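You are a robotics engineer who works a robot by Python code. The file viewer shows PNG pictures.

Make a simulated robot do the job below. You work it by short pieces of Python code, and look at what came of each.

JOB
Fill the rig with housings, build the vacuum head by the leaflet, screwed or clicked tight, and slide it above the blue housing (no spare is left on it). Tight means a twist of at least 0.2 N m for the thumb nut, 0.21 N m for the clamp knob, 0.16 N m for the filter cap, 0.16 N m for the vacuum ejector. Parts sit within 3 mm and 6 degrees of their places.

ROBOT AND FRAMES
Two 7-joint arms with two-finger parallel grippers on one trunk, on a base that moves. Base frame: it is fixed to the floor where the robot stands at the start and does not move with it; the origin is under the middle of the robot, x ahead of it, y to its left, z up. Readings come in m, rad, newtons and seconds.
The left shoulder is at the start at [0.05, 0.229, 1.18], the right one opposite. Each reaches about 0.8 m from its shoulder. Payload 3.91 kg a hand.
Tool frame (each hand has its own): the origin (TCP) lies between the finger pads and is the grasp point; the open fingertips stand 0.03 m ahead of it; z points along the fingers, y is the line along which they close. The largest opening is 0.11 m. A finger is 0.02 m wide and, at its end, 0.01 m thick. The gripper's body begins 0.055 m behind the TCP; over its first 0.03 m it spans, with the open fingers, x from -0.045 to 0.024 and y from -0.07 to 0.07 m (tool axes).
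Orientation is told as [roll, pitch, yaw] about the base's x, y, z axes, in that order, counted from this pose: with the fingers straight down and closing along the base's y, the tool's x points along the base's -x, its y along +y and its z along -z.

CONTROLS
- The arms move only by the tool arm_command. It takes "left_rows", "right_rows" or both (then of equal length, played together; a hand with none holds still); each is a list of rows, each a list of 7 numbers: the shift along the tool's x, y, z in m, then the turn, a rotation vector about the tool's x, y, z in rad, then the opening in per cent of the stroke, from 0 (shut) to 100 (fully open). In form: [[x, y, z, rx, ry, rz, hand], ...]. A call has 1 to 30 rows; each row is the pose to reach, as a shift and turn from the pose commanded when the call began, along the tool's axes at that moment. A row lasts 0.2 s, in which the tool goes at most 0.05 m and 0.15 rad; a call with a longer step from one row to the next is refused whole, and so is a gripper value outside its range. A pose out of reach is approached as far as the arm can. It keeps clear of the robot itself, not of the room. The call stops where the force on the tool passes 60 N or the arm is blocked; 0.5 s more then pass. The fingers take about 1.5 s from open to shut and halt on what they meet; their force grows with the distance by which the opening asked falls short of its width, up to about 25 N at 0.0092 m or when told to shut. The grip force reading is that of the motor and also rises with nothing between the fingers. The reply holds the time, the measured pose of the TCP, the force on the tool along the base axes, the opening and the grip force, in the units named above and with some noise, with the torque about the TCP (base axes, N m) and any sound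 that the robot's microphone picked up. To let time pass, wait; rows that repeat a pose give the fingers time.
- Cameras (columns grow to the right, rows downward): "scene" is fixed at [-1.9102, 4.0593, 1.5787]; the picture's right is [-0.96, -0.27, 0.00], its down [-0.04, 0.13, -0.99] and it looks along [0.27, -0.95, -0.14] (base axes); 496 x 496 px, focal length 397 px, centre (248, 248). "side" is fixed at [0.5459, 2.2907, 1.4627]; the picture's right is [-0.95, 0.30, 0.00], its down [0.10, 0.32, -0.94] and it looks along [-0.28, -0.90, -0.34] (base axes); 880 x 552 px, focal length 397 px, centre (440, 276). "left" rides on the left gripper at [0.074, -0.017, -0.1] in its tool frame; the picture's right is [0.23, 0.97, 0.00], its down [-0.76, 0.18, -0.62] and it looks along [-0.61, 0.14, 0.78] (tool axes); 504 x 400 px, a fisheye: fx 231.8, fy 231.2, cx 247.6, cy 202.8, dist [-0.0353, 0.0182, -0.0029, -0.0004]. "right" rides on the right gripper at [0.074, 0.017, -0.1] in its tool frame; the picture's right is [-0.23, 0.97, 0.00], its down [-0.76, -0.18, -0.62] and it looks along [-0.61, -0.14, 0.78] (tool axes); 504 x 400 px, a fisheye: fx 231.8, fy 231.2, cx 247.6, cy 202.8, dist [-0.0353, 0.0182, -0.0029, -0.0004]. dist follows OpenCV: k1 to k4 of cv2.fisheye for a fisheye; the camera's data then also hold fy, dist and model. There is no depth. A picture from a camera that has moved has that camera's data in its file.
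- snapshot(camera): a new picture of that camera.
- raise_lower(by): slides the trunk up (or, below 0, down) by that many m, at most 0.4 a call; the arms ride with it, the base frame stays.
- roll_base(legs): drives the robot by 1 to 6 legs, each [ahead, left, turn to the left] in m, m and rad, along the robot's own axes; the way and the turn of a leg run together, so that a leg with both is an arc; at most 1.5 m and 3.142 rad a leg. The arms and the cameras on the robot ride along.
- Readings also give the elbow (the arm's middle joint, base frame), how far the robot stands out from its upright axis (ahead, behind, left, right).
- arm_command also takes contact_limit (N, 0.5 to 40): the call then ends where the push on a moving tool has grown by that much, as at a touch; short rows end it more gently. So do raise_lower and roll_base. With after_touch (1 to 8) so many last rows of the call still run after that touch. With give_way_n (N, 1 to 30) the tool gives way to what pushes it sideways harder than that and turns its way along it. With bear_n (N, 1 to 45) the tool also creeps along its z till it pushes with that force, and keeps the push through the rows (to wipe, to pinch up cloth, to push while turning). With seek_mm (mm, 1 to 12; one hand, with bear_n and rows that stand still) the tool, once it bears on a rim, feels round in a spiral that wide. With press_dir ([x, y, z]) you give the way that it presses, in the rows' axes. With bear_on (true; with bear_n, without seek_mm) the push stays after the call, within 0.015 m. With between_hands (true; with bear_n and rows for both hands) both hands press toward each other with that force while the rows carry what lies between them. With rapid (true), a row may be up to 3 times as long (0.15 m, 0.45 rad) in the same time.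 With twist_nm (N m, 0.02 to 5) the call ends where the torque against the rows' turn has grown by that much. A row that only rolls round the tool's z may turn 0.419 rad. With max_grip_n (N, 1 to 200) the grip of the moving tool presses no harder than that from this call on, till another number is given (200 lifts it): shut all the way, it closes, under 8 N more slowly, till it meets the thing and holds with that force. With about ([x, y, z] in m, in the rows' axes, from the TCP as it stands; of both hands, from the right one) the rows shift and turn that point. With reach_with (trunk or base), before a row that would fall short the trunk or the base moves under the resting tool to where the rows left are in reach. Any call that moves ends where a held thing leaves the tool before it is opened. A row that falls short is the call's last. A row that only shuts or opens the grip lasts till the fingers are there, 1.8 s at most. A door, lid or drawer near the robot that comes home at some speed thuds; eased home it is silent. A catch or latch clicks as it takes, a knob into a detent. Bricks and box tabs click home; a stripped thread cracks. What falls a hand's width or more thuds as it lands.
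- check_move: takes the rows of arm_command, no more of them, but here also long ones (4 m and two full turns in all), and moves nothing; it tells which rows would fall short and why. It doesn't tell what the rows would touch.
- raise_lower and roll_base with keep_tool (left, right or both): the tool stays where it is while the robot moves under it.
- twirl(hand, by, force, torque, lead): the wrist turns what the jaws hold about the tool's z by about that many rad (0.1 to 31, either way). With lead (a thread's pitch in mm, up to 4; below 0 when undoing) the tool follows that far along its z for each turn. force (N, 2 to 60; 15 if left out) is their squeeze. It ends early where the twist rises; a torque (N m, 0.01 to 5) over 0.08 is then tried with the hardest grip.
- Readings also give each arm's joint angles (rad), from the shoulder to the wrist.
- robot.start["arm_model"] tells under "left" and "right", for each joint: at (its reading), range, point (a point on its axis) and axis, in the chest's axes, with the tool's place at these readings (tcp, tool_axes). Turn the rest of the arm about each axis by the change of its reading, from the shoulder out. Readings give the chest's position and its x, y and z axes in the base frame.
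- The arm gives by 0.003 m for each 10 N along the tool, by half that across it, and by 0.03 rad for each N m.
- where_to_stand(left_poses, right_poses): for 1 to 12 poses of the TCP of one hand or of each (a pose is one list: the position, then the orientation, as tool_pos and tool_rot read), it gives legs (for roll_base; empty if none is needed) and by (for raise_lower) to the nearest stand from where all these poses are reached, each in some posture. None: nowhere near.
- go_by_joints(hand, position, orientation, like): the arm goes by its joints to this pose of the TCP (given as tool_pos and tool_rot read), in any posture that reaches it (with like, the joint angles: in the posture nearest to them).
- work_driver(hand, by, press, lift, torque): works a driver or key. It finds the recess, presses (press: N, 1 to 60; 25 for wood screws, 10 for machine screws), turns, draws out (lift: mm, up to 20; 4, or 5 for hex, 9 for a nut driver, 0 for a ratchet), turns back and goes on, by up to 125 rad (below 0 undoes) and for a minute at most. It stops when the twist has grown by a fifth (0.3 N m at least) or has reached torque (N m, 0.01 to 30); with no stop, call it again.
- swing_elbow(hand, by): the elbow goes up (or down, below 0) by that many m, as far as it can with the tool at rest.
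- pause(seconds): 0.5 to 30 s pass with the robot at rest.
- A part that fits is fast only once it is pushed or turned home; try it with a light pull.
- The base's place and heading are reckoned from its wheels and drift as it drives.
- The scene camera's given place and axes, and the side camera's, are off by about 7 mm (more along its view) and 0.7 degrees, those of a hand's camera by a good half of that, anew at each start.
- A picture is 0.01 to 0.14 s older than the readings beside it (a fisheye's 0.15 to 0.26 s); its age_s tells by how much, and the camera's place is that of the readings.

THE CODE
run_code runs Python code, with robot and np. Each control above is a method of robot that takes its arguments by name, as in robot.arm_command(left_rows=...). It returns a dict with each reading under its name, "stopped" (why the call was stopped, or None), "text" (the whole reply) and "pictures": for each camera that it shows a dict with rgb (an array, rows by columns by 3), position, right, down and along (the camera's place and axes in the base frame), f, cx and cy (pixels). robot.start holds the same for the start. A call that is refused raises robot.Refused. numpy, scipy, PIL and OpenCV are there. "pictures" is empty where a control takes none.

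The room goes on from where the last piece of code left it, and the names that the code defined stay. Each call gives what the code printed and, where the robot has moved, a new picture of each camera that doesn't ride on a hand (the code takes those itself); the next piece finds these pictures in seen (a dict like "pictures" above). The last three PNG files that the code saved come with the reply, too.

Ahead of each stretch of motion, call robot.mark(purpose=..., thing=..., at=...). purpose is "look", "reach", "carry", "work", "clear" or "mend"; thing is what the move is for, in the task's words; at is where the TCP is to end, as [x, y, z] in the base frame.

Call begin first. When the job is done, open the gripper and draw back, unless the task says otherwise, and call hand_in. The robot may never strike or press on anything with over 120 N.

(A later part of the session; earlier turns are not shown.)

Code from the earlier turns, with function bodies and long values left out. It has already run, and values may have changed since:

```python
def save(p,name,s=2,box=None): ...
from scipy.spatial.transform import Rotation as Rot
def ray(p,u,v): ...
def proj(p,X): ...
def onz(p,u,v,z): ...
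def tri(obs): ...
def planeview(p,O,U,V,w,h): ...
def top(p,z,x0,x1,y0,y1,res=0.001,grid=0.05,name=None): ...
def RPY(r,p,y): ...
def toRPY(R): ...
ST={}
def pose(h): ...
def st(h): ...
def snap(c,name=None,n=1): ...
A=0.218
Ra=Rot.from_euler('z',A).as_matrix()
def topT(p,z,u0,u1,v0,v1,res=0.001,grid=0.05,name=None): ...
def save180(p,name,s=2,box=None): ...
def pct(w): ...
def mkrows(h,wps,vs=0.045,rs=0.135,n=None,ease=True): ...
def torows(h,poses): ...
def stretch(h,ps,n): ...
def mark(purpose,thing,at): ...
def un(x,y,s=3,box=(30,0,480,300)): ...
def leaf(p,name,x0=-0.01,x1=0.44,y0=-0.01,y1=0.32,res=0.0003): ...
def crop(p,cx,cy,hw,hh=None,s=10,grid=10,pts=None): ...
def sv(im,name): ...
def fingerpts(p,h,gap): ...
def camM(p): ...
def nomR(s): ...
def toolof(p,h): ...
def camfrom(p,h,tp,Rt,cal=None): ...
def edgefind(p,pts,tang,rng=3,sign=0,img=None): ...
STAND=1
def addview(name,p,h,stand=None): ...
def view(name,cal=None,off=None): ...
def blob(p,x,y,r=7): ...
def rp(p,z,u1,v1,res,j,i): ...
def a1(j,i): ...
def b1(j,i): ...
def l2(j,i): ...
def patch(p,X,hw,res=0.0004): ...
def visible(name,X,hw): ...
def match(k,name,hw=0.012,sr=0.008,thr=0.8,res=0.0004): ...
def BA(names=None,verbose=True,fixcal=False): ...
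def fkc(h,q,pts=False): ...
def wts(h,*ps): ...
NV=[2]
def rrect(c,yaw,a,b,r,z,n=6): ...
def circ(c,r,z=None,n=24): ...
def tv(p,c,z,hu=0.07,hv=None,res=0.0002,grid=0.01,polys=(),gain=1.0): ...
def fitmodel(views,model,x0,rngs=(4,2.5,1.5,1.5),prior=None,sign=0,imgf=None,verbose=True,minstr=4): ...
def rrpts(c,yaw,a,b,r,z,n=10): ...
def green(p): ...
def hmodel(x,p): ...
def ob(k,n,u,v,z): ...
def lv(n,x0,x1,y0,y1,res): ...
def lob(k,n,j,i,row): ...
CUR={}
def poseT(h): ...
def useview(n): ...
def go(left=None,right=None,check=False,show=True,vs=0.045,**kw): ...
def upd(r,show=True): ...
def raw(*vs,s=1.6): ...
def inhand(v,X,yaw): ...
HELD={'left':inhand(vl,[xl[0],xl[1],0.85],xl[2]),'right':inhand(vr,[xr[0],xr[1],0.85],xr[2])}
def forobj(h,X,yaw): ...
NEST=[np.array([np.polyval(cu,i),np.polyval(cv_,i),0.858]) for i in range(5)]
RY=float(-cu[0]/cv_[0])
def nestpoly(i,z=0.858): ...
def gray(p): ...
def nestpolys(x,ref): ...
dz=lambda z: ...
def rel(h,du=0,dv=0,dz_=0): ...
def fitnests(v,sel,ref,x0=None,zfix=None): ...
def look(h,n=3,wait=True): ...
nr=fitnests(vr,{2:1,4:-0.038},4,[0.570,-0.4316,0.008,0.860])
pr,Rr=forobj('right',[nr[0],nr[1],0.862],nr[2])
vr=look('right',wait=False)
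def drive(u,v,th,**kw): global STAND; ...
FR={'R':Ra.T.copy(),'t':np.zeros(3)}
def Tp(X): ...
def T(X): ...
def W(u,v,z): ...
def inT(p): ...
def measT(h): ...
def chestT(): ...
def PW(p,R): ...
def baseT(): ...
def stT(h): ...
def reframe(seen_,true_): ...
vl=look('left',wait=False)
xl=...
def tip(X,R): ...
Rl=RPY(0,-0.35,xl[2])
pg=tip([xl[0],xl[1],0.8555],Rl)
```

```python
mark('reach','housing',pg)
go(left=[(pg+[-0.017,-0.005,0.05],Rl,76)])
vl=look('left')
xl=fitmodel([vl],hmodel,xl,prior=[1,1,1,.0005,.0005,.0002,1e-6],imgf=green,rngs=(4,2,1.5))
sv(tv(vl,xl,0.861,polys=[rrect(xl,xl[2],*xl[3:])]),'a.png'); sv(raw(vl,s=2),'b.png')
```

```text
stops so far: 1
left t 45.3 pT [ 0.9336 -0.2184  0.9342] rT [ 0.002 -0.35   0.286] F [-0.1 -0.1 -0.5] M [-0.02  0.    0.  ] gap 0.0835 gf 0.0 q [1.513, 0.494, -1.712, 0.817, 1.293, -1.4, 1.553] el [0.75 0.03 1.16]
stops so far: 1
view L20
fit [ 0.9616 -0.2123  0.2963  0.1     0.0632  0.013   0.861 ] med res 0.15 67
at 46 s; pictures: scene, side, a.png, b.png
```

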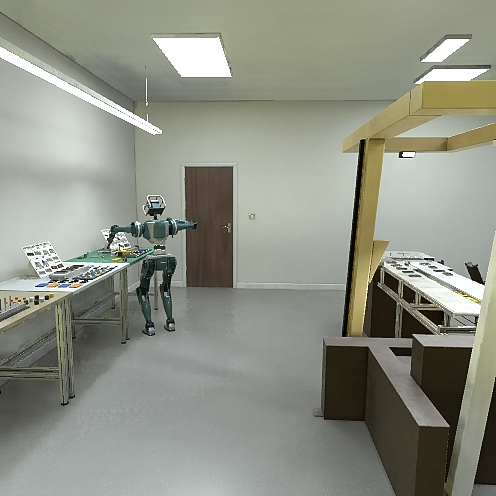

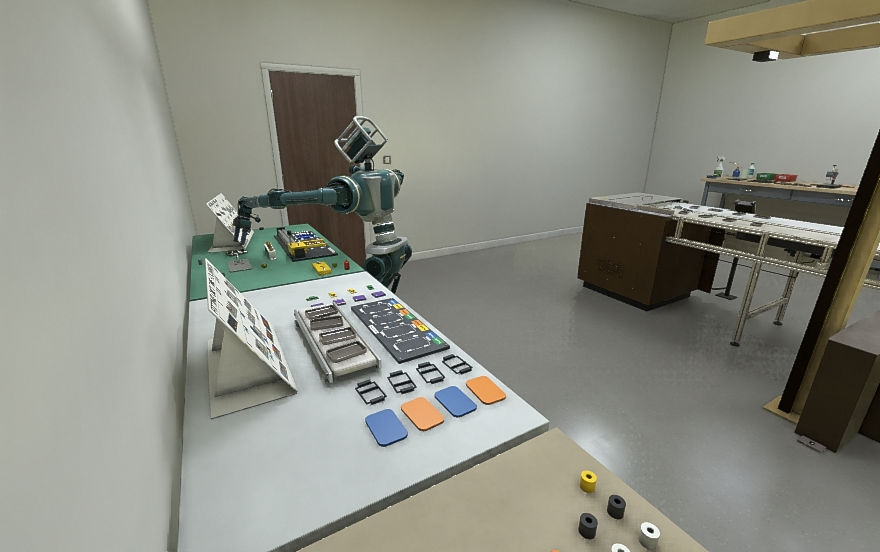

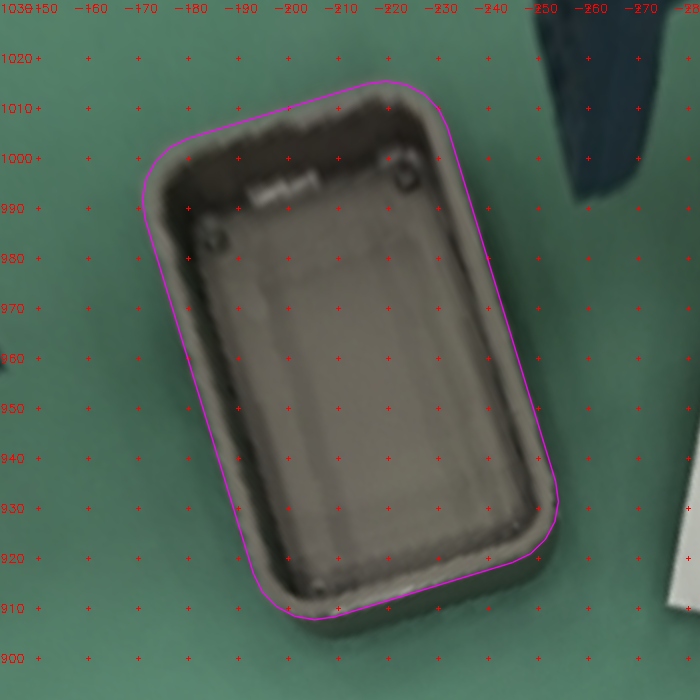

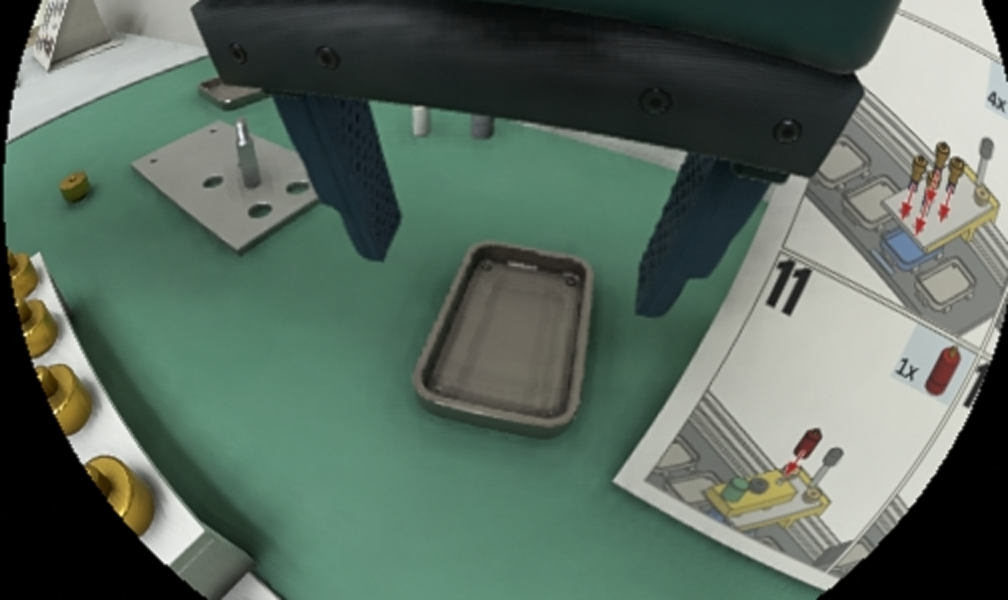

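```python
_upd=upd
def upd(r,show=True):
    r=dict(r); r['text']='\n'.join(l for l in r['text'].split('\n') if not l.startswith('stops so far') and l!=r.get('stopped'))
    return _upd(r,show)
HS=[0.099,0.062,0.013]
xl=fitmodel([vl],hmodel,[*xl[:3],*HS,0.862],prior=[1,1,1,1e-5,1e-5,1e-5,.002],imgf=green,rngs=(2,1.5))
Rl=RPY(0,-0.35,xl[2]); pg=tip([xl[0]-0.001,xl[1],0.856],Rl)
go(left=[(pg-0.02*Rl[:,2],Rl,73),(pg,Rl,70,0.01)],show=False)
go(left=[(None,None,0)],max_grip_n=15)
vl=look('left',wait=False)
xl=fitmodel([vl],hmodel,[*xl[:3],*HS,0.862],prior=[1,1,1,1e-5,1e-5,1e-5,.002],imgf=green,rngs=(3,1.5))
sv(tv(vl,xl,xl[6],polys=[rrect(xl,xl[2],*xl[3:])]),'a.png')
HELD['left']=inhand(vl,[xl[0],xl[1],xl[6]-0.011],xl[2])
pl,Rl=forobj('left',NEST[2]+[0,0,0.036],RY)
w=[(rel('left',-0.015,-0.005,.05),None,0),((0.87,-0.245,0.975),RPY(0,-.35,0.2),0),((0.66,-0.261,0.975),Rl,0),(pl+[0.01,0,0.02],Rl,0),(pl,Rl,0,0.02)]
print(pl); go(left=w,check=True)
```

```text
fit [ 0.9598 -0.213   0.2959  0.099   0.062   0.013   0.8631] med res 0.18 67
left t 47.8 pT [ 0.9499 -0.2164  0.8827] rT [ 0.004 -0.349  0.302] F [-0.4 -0.6 -1. ] M [-0.01 -0.01 -0.02] gap 0.0623 gf 14.8 q [1.429, 0.412, -1.756, 0.614, 1.335, -1.283, 1.485] el [0.73 0.01 1.13]
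view L21
fit [ 0.9617 -0.2131  0.3003  0.099   0.062   0.013   0.8609] med res 0.15 61
[ 0.5574 -0.2611  0.9261]
14 rows: every row is in reach
at 48 s; pictures: scene, side, a.png
```

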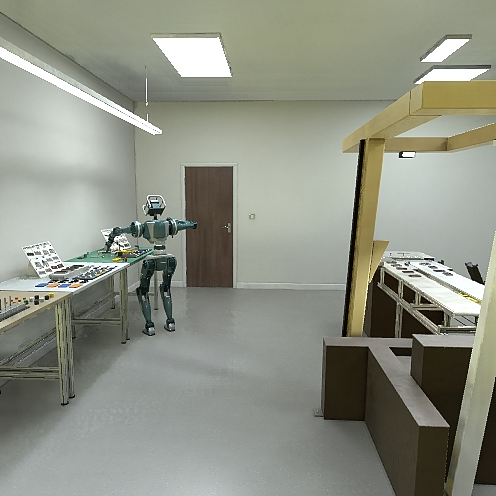

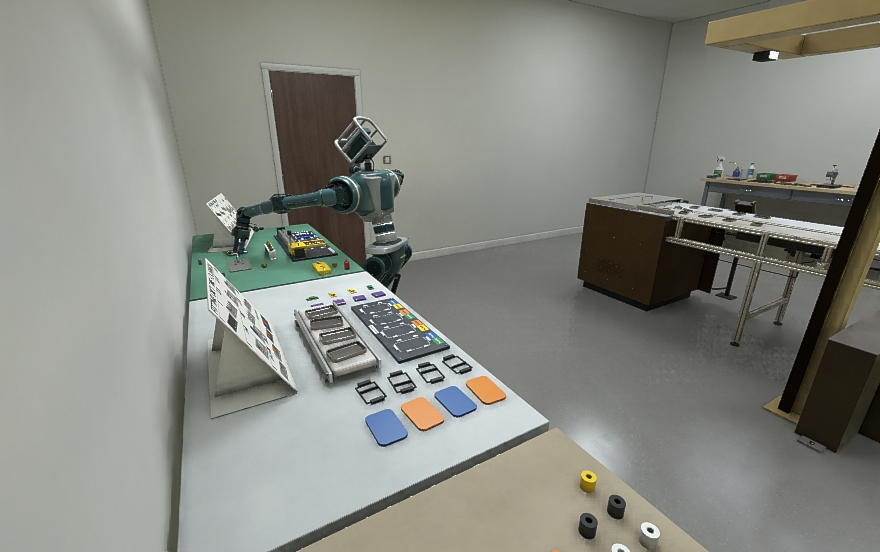

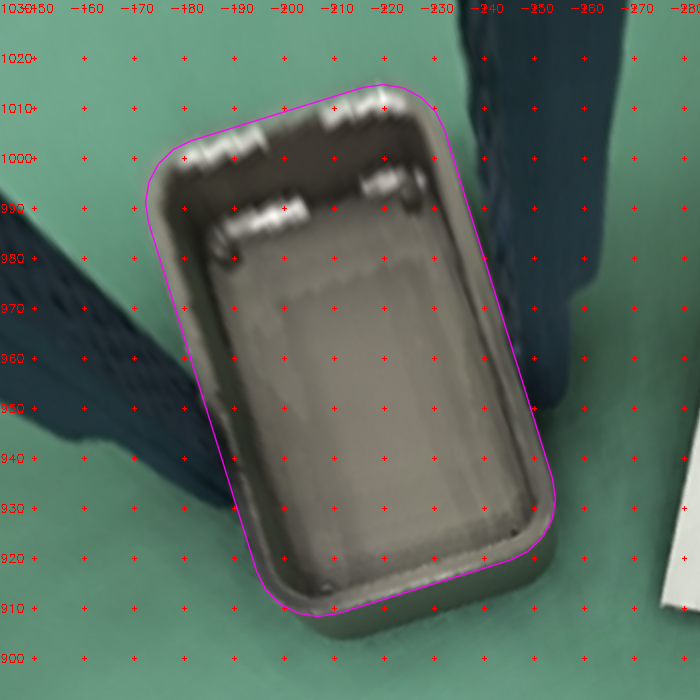

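```python
mark('carry','housing',pl)
go(left=w)
vl=look('left')
sv(tv(vl,NEST[2],0.861,0.09,0.16,res=0.00023,polys=[rrect(NEST[j],RY,0.0995,0.063,0.012,0.861) for j in range(5)]),'a.png')
sv(raw(vl,s=2),'b.png')
```

```text
left t 51.1 pT [ 0.5553 -0.2589  0.9278] rT [ 0.002 -0.347  0.009] F [0.9 0.  0.1] M [-0.02 -0.03  0.01] gap 0.0623 gf 14.3 q [1.541, 0.188, -1.759, 1.686, 1.288, -1.641, 2.416] el [ 0.69 -0.05  1.16]
view L22
at 52 s; pictures: scene, side, a.png, b.png
```

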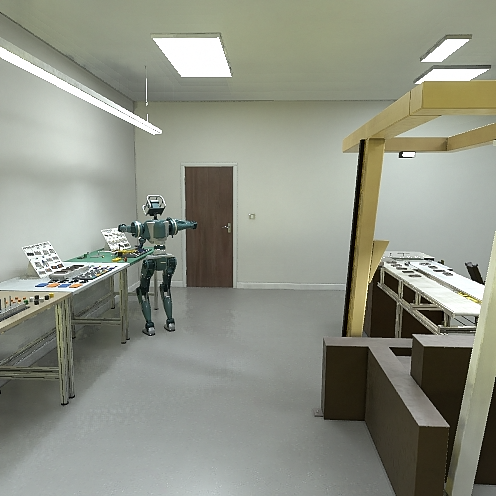

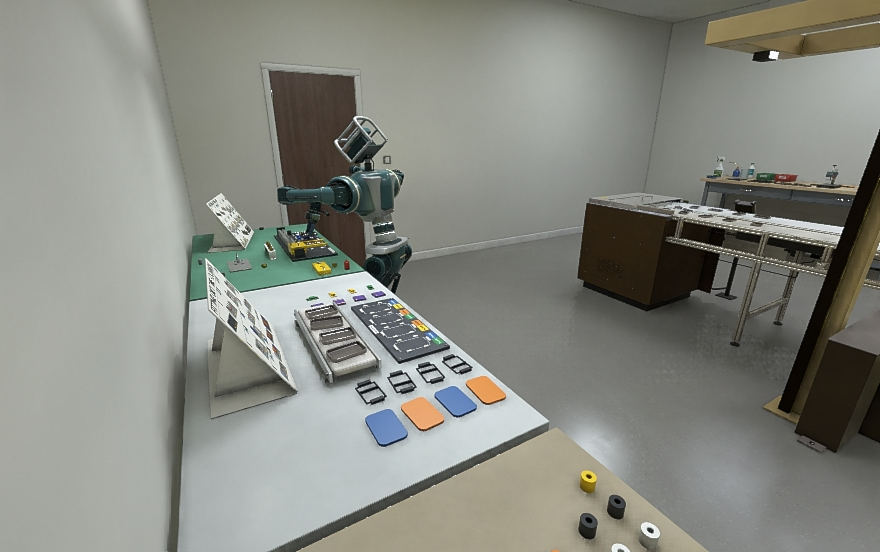

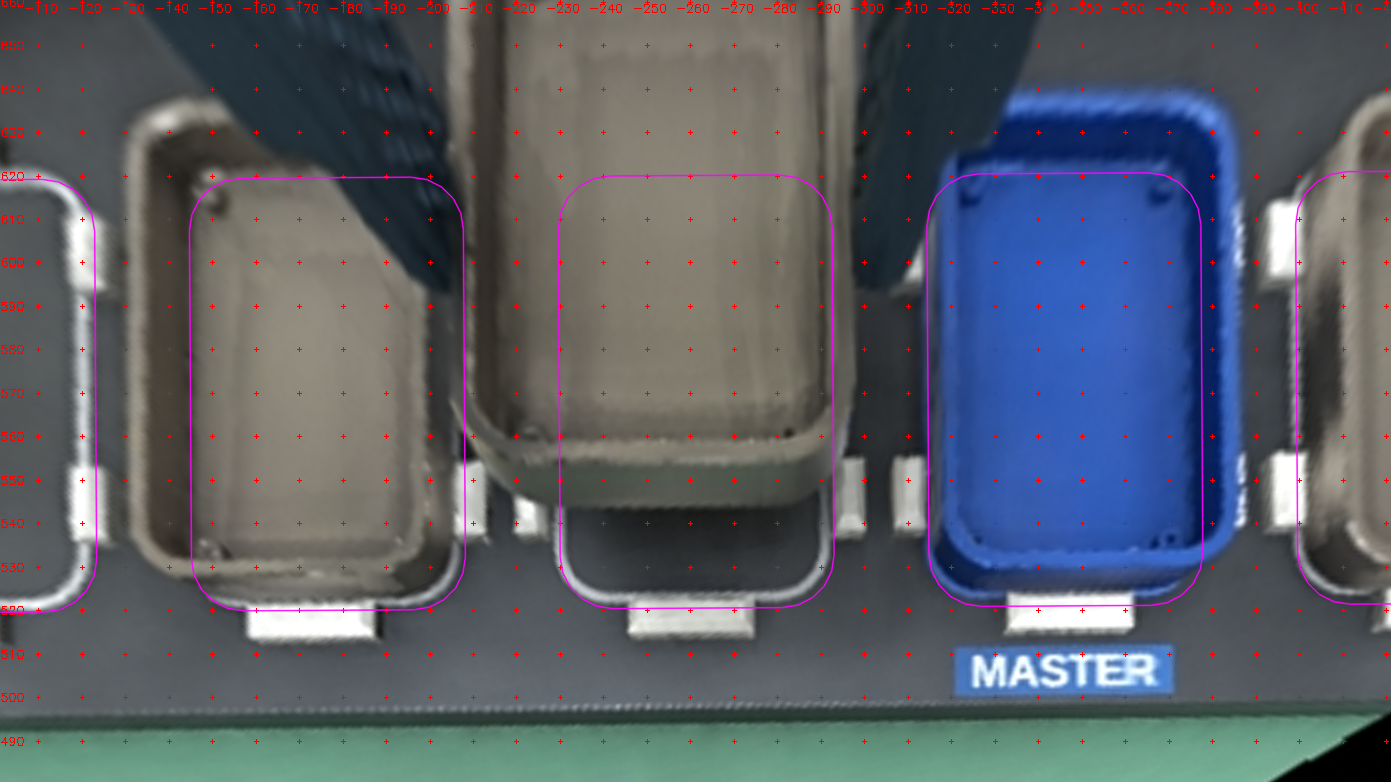

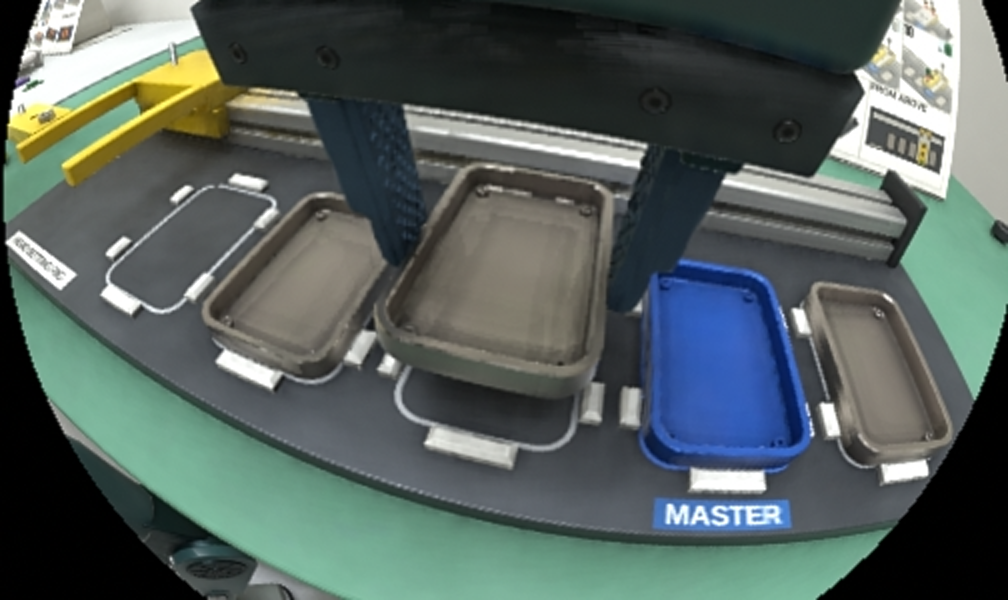

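```python
nl=fitnests(vl,{0:1,2:-0.02},2,[0.5715,-0.2605,0.008,0.861])
xh=vl['tp']+vl['tR']@HELD['left'][0]
x2=fitmodel([vl],hmodel,[xh[0],xh[1],0.009,*HS,xh[2]+0.011],prior=[1,1,1,1e-5,1e-5,1e-5,1e-5],imgf=gray,rngs=(1.5,1.5)); print(xh)
pl,Rl=forobj('left',[nl[0],nl[1],0.8615],nl[2])
go(left=[(pl+dz(.011),Rl,0,0.012)],show=False)
go(left=[(pl+dz(-.003),Rl,0,0.003)],contact_limit=6); print(pl)
vl=look('left',wait=False)
sv(tv(vl,nl,0.866,0.075,0.12,res=0.0002,grid=0,gain=1.3),'a.png')
```

```text
fit [ 0.5719 -0.2599  0.011   0.8614] med res 0.24 71
fit [ 0.5697 -0.2595  0.0052  0.099   0.062   0.013   0.9071] med res 0.28 66
[ 0.5692 -0.2597  0.8961]
STOPPED: stopped in row 5 (left hand): the force on the tool changed by as much as was asked; the commanded pose now lies on the row's line, as far along as the tool got
left t 53.7 pT [ 0.5592 -0.2605  0.8973] rT [ 0.002 -0.347  0.009] F [-2.3  0.1  1.4] M [ 0.02 -0.05  0.01] gap 0.0623 gf 14.7 q [1.484, 0.185, -1.794, 1.653, 1.229, -1.599, 2.41] el [ 0.69 -0.05  1.15]
[ 0.559  -0.2599  0.8936]
view L23
at 54 s; pictures: scene, side, a.png
```

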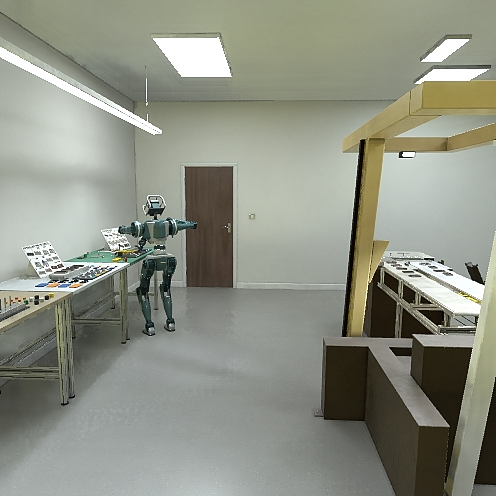

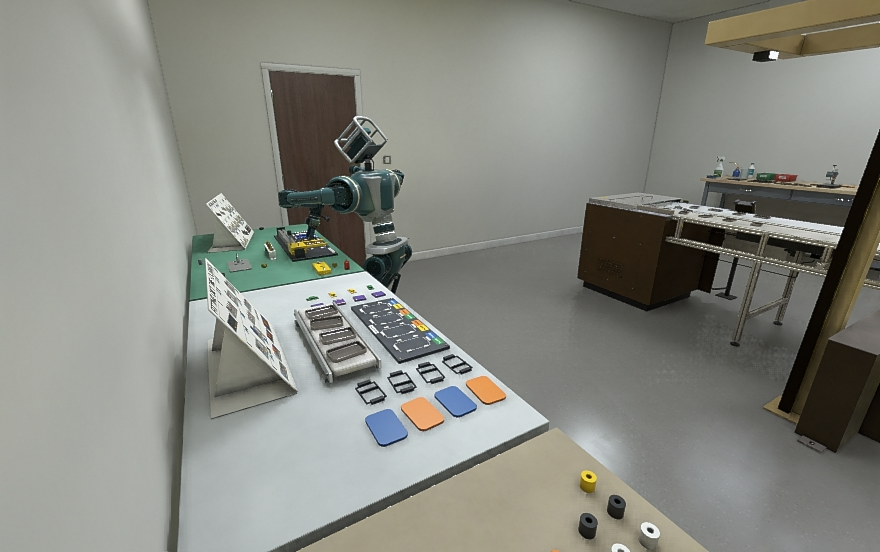

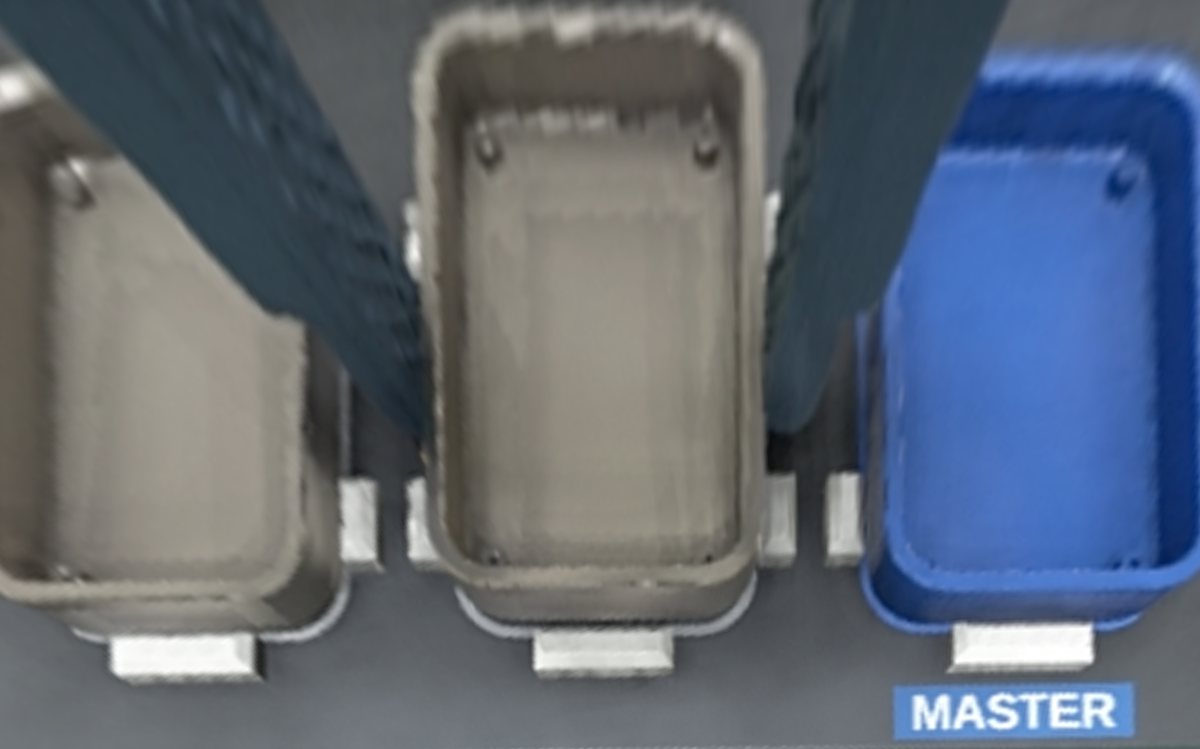

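```python
go(left=[(rel('left',-.0013,0.0003,0),None,0),(rel('left',-.0013,0.0003,-.005),None,0,0.0017)])
vl=look('left')
sv(tv(vl,nl,0.866,0.075,0.12,res=0.0002,grid=0,gain=1.3),'a.png')
```

```text
left t 54.8 pT [ 0.5565 -0.2601  0.893 ] rT [ 0.001 -0.347  0.011] F [0.3 1.5 6.7] M [-0.02  0.07  0.02] gap 0.0628 gf 14.5 q [1.477, 0.182, -1.794, 1.651, 1.223, -1.597, 2.416] el [ 0.69 -0.04  1.14]
view L24
at 55 s; pictures: scene, side, a.png
```

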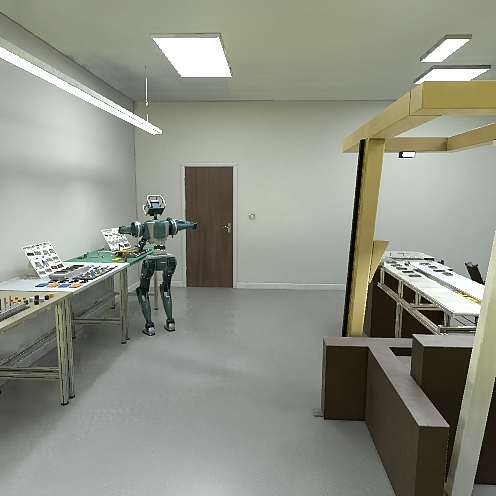

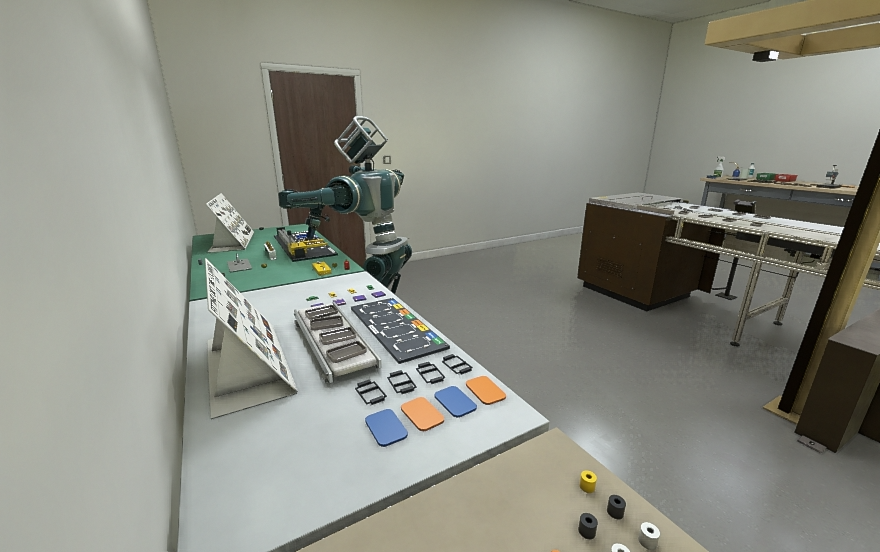

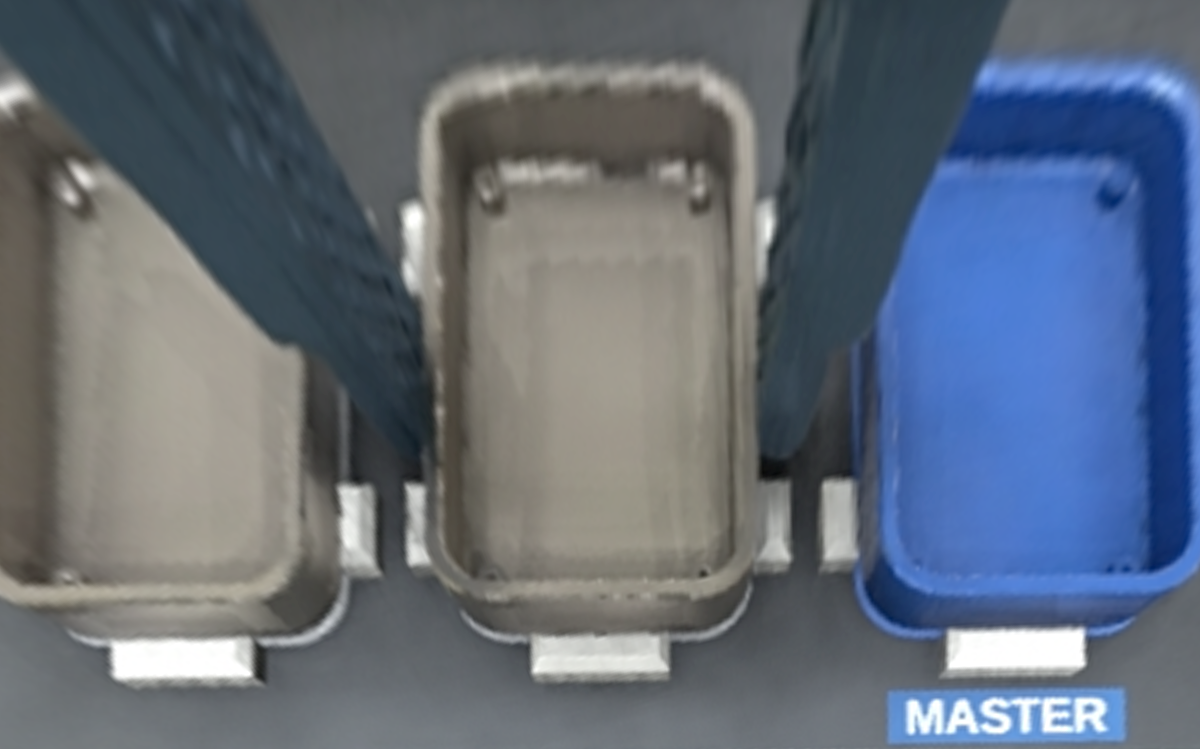

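```python
mark('clear','housing',(0.56,-0.26,0.94))
go(left=[(rel('left',0,0,.002),None,64)],show=False)
Rl=RPY(0,-0.15,-0.09); pg=tip([1.068,0.185,0.8555],Rl)
go(left=[(None,None,64),(rel('left',0,0,.045),None,64,0.023)],show=False)
w=[((0.60,-0.24,1.0),None,75),((0.72,-0.14,1.045),RPY(0,-.3,0),90),((0.92,0.09,1.04),Rl,100),(pg+[-0.02,0,0.055],Rl,100)]
go(left=w+[(pg,Rl,100)],check=True)
mark('reach','housing',pg)
go(left=w)
vl=look('left')
xl=fitmodel([vl],hmodel,[1.068,0.185,-1.661,*HS,0.8615],prior=[1,1,1,1e-5,1e-5,1e-5,.0005],imgf=green,rngs=(6,3,2,1.5))
sv(tv(vl,xl,0.861,polys=[rrect(xl,xl[2],*xl[3:])]),'a.png'); sv(raw(vl,s=2),'b.png')
```

```text
20 rows: every row is in reach
left t 61.8 pT [1.0416 0.1856 0.9425] rT [ 0.001 -0.156 -0.081] F [-0.2  0.5 -0.1] M [-0.    0.04  0.03] gap 0.1088 gf 0.1 q [1.445, 1.443, -1.6, 1.07, 1.56, -1.286, 0.445] el [0.74 0.32 1.17]
view L25
fit [ 1.0669  0.1838 -1.6883  0.099   0.062   0.013   0.863 ] med res 0.30 67
at 62 s; pictures: scene, side, a.png, b.png
```

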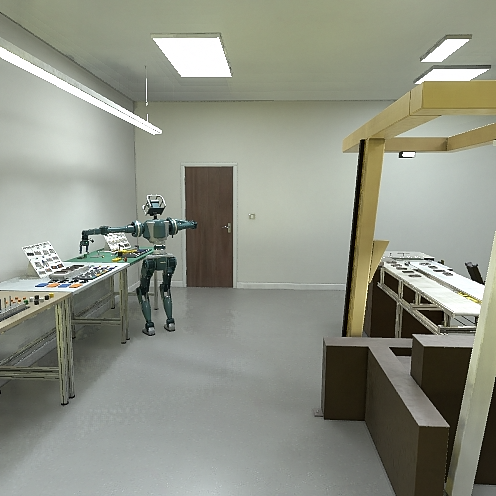

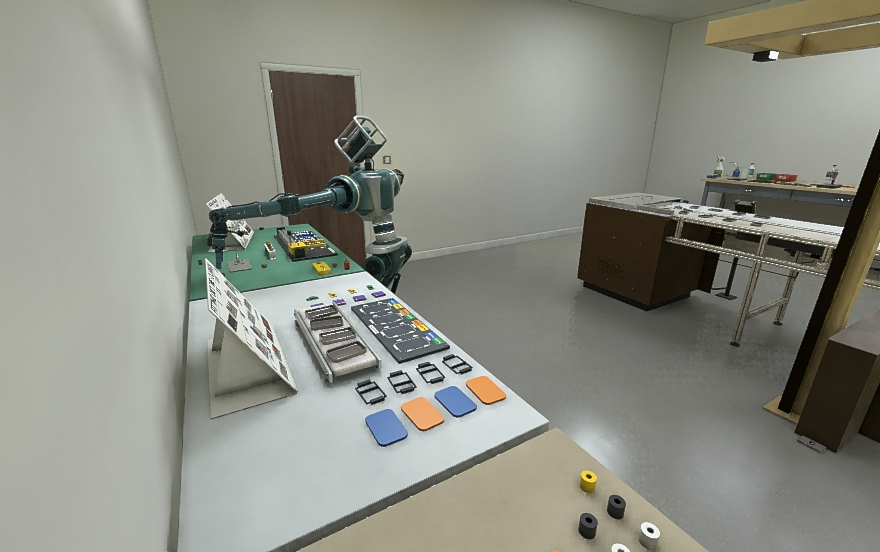

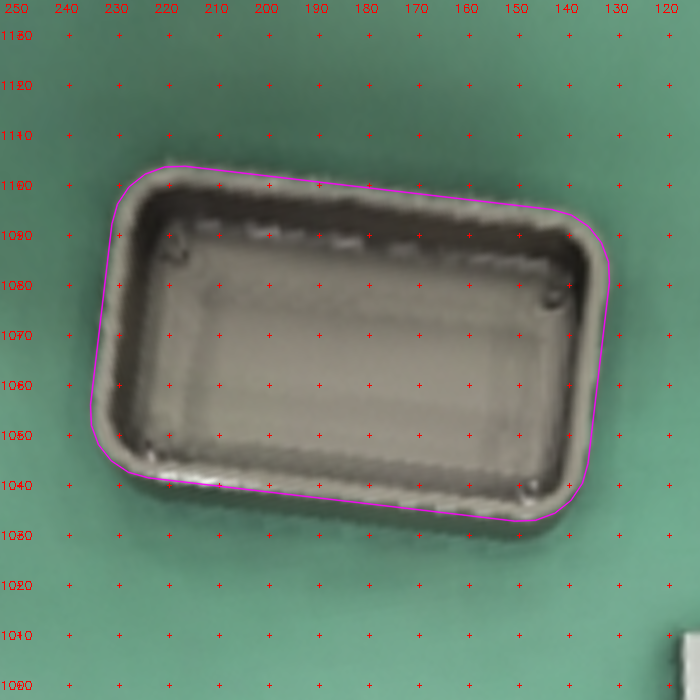

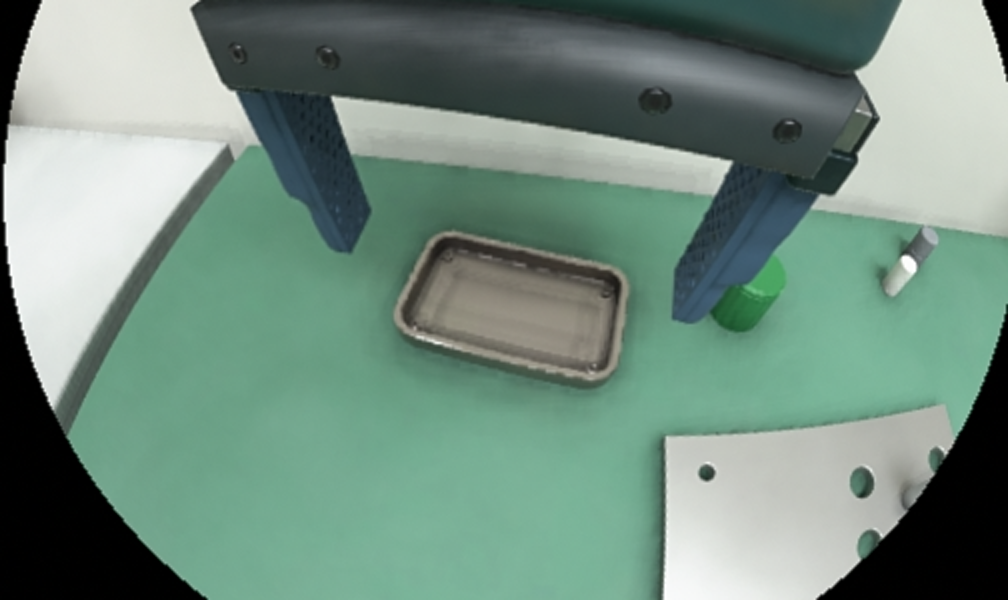

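```python
Rl=RPY(0,-0.15,xl[2]+np.pi/2); pg=tip([xl[0]+0.0005,xl[1],0.8560],Rl)
go(left=[(pg-0.022*Rl[:,2],Rl,100,0.02),(pg,Rl,100,0.011)],show=False)
go(left=[(None,None,0)],max_grip_n=18)
vl=look('left',wait=False)
xl=fitmodel([vl],hmodel,[*xl[:3],*HS,0.862],prior=[1,1,1,1e-5,1e-5,1e-5,.002],imgf=green,rngs=(3,1.5)); print(vl['tp'],pg)
sv(tv(vl,xl,xl[6],polys=[rrect(xl,xl[2],*xl[3:])]),'a.png')
HELD['left']=inhand(vl,[xl[0],xl[1],xl[6]-0.0115],xl[2])
pl,Rl=forobj('left',NEST[0]+[0.001,0.001,0.036],RY-np.pi)
w=[(rel('left',-0.008,0,.05),None,0),((0.93,0.11,1.04),RPY(0,-.15,-0.5),0),((0.73,-0.04,1.075),RPY(0,-.15,-1.2),0),((0.60,-0.10,1.03),Rl,0),(pl+[0.0,-0.004,0.04],Rl,0),(pl,Rl,0,0.02)]
print(pl,toRPY(Rl)); go(left=w,check=True)
```

```text
left t 64.7 pT [1.0637 0.1863 0.8852] rT [-0.001 -0.149 -0.125] F [-0.7 -0.5 -0.1] M [ 0.02  0.02 -0.02] gap 0.0993 gf 15.0 q [1.293, 1.297, -1.611, 0.803, 1.695, -1.155, 0.26] el [0.76 0.28 1.15]
view L26
fit [ 1.0674  0.1856 -1.689   0.099   0.062   0.013   0.8618] med res 0.25 57
[1.0641 0.1861 0.8852] [1.063  0.1843 0.8857]
[ 0.5705 -0.0873  0.9288] [-0.0016 -0.1475 -1.5728]
22 rows: every row is in reach
at 65 s; pictures: scene, side, a.png
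```

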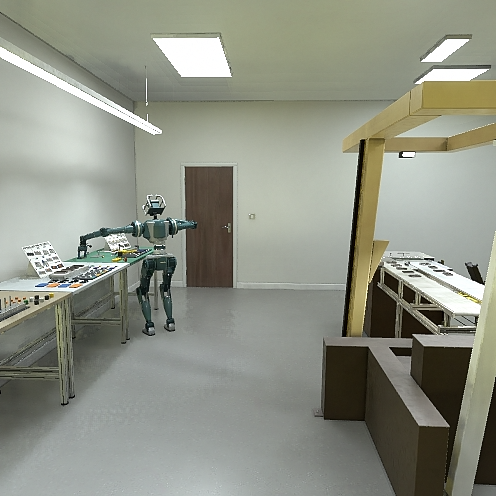

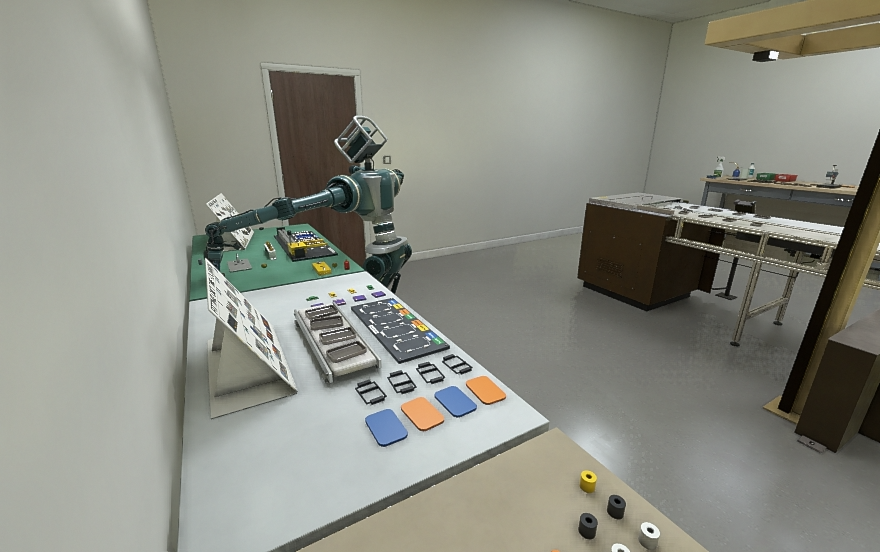

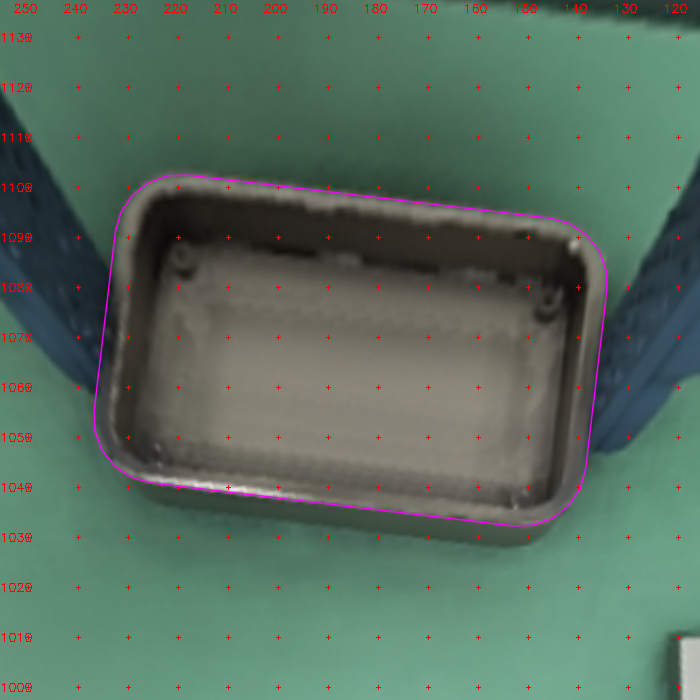

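```python
mark('carry','housing',pl)
go(left=w)
vl=look('left')
sv(tv(vl,NEST[0]+[0.02,0,0],0.8615,0.11,0.16,res=0.00023,polys=[rrect(NEST[j],RY,0.0995,0.063,0.012,0.8615) for j in range(5)]),'a.png')
sv(raw(vl,s=2),'b.png')
```

```text
left t 69.7 pT [ 0.5705 -0.0895  0.9276] rT [-0.003 -0.148 -1.57 ] F [-0.8 -0.3 -0.5] M [-0.01 -0.03  0.03] gap 0.0993 gf 14.4 q [1.386, 0.902, -1.649, 2.398, 1.22, -1.403, 0.84] el [0.78 0.16 1.14]
view L27
at 70 s; pictures: scene, side, a.png, b.png
```

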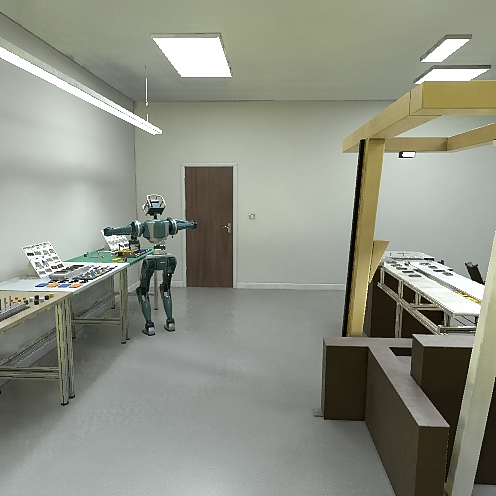

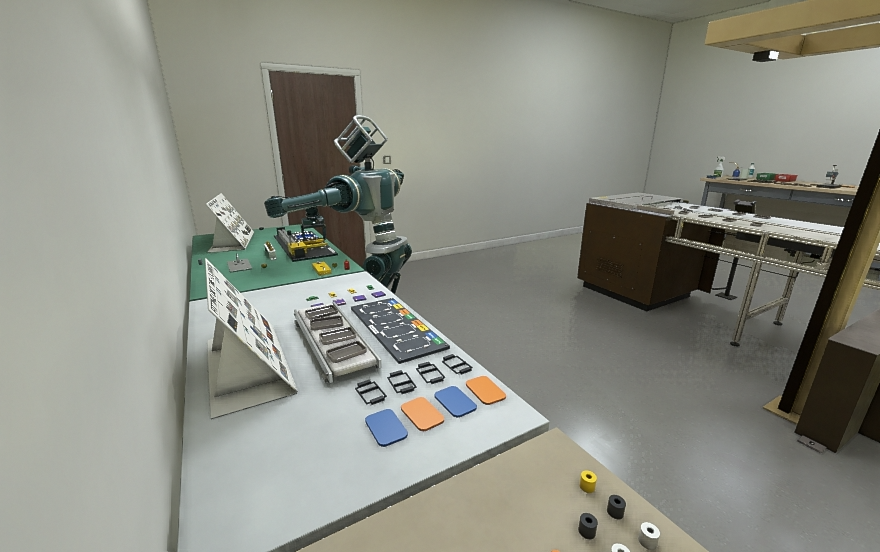

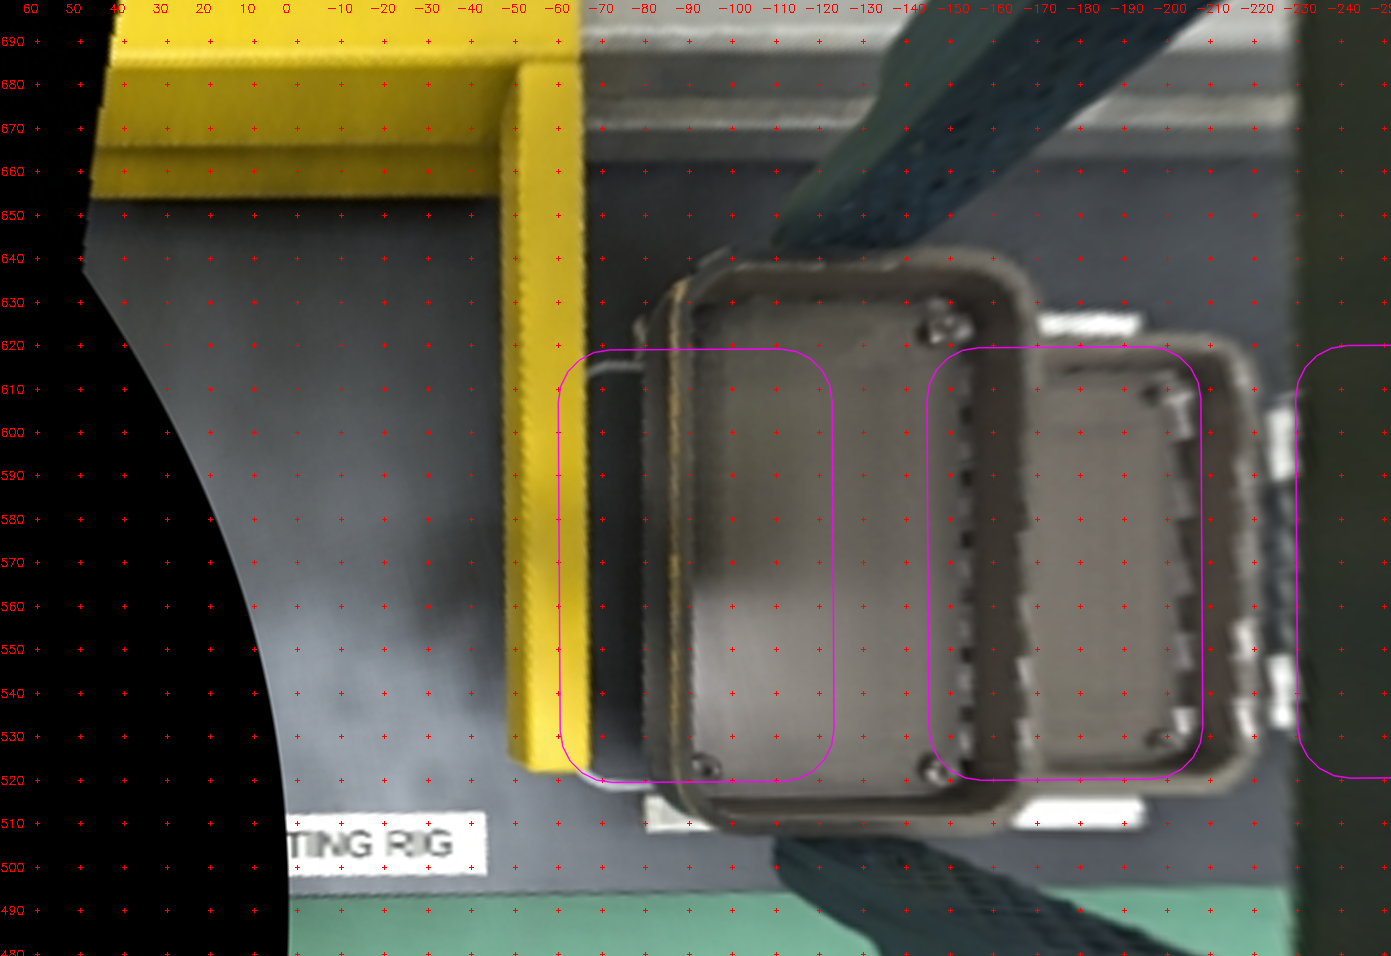

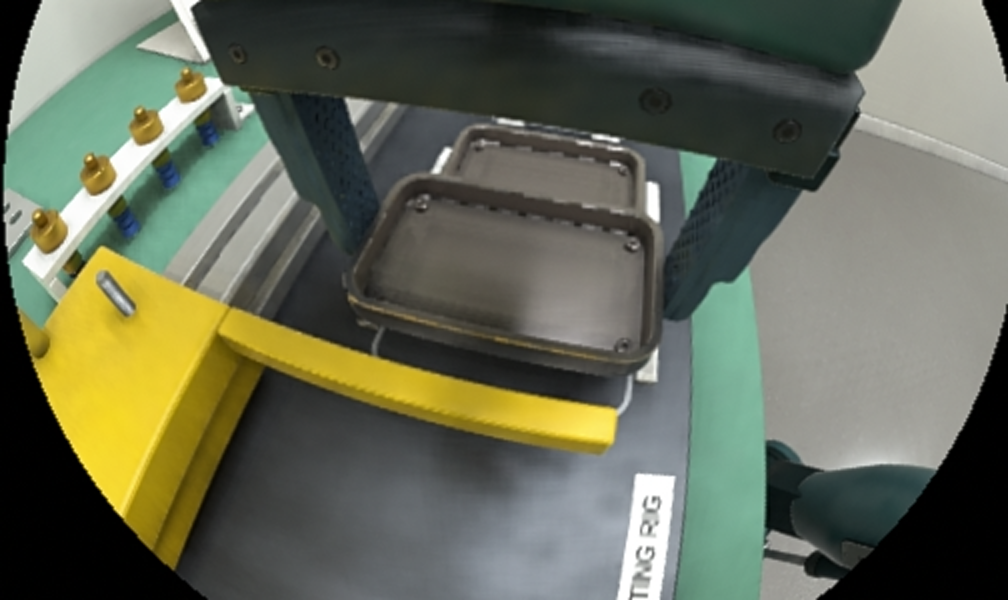

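```python
print(vl['tp'],toRPY(vl['tR']))
pl,Rl=forobj('left',[0.5672,-0.0922,0.8615],0.009-np.pi)
go(left=[(pl+dz(.011),Rl,0,0.012)],show=False)
go(left=[(pl+dz(-.002),Rl,0,0.003)],contact_limit=5); print(pl)
vl=look('left',wait=False)
sv(tv(vl,[0.567,-0.11],0.866,0.075,0.12,res=0.0002,grid=0,gain=1.3),'a.png')
```

```text
[ 0.5688 -0.0907  0.9282] [-0.0011 -0.1461 -1.5717]
STOPPED: stopped in row 5 (left hand): the force on the tool changed by as much as was asked; the commanded pose now lies on the row's line, as far along as the tool got
left t 72.5 pT [ 0.5677 -0.0872  0.8983] rT [-0.001 -0.148 -1.572] F [0.3 1.  1.4] M [ 0.01 -0.06  0.01] gap 0.0993 gf 14.4 q [1.314, 0.895, -1.695, 2.375, 1.112, -1.365, 0.843] el [0.77 0.16 1.12]
[ 0.5673 -0.0889  0.8963]
view L28
at 73 s; pictures: scene, side, a.png
```

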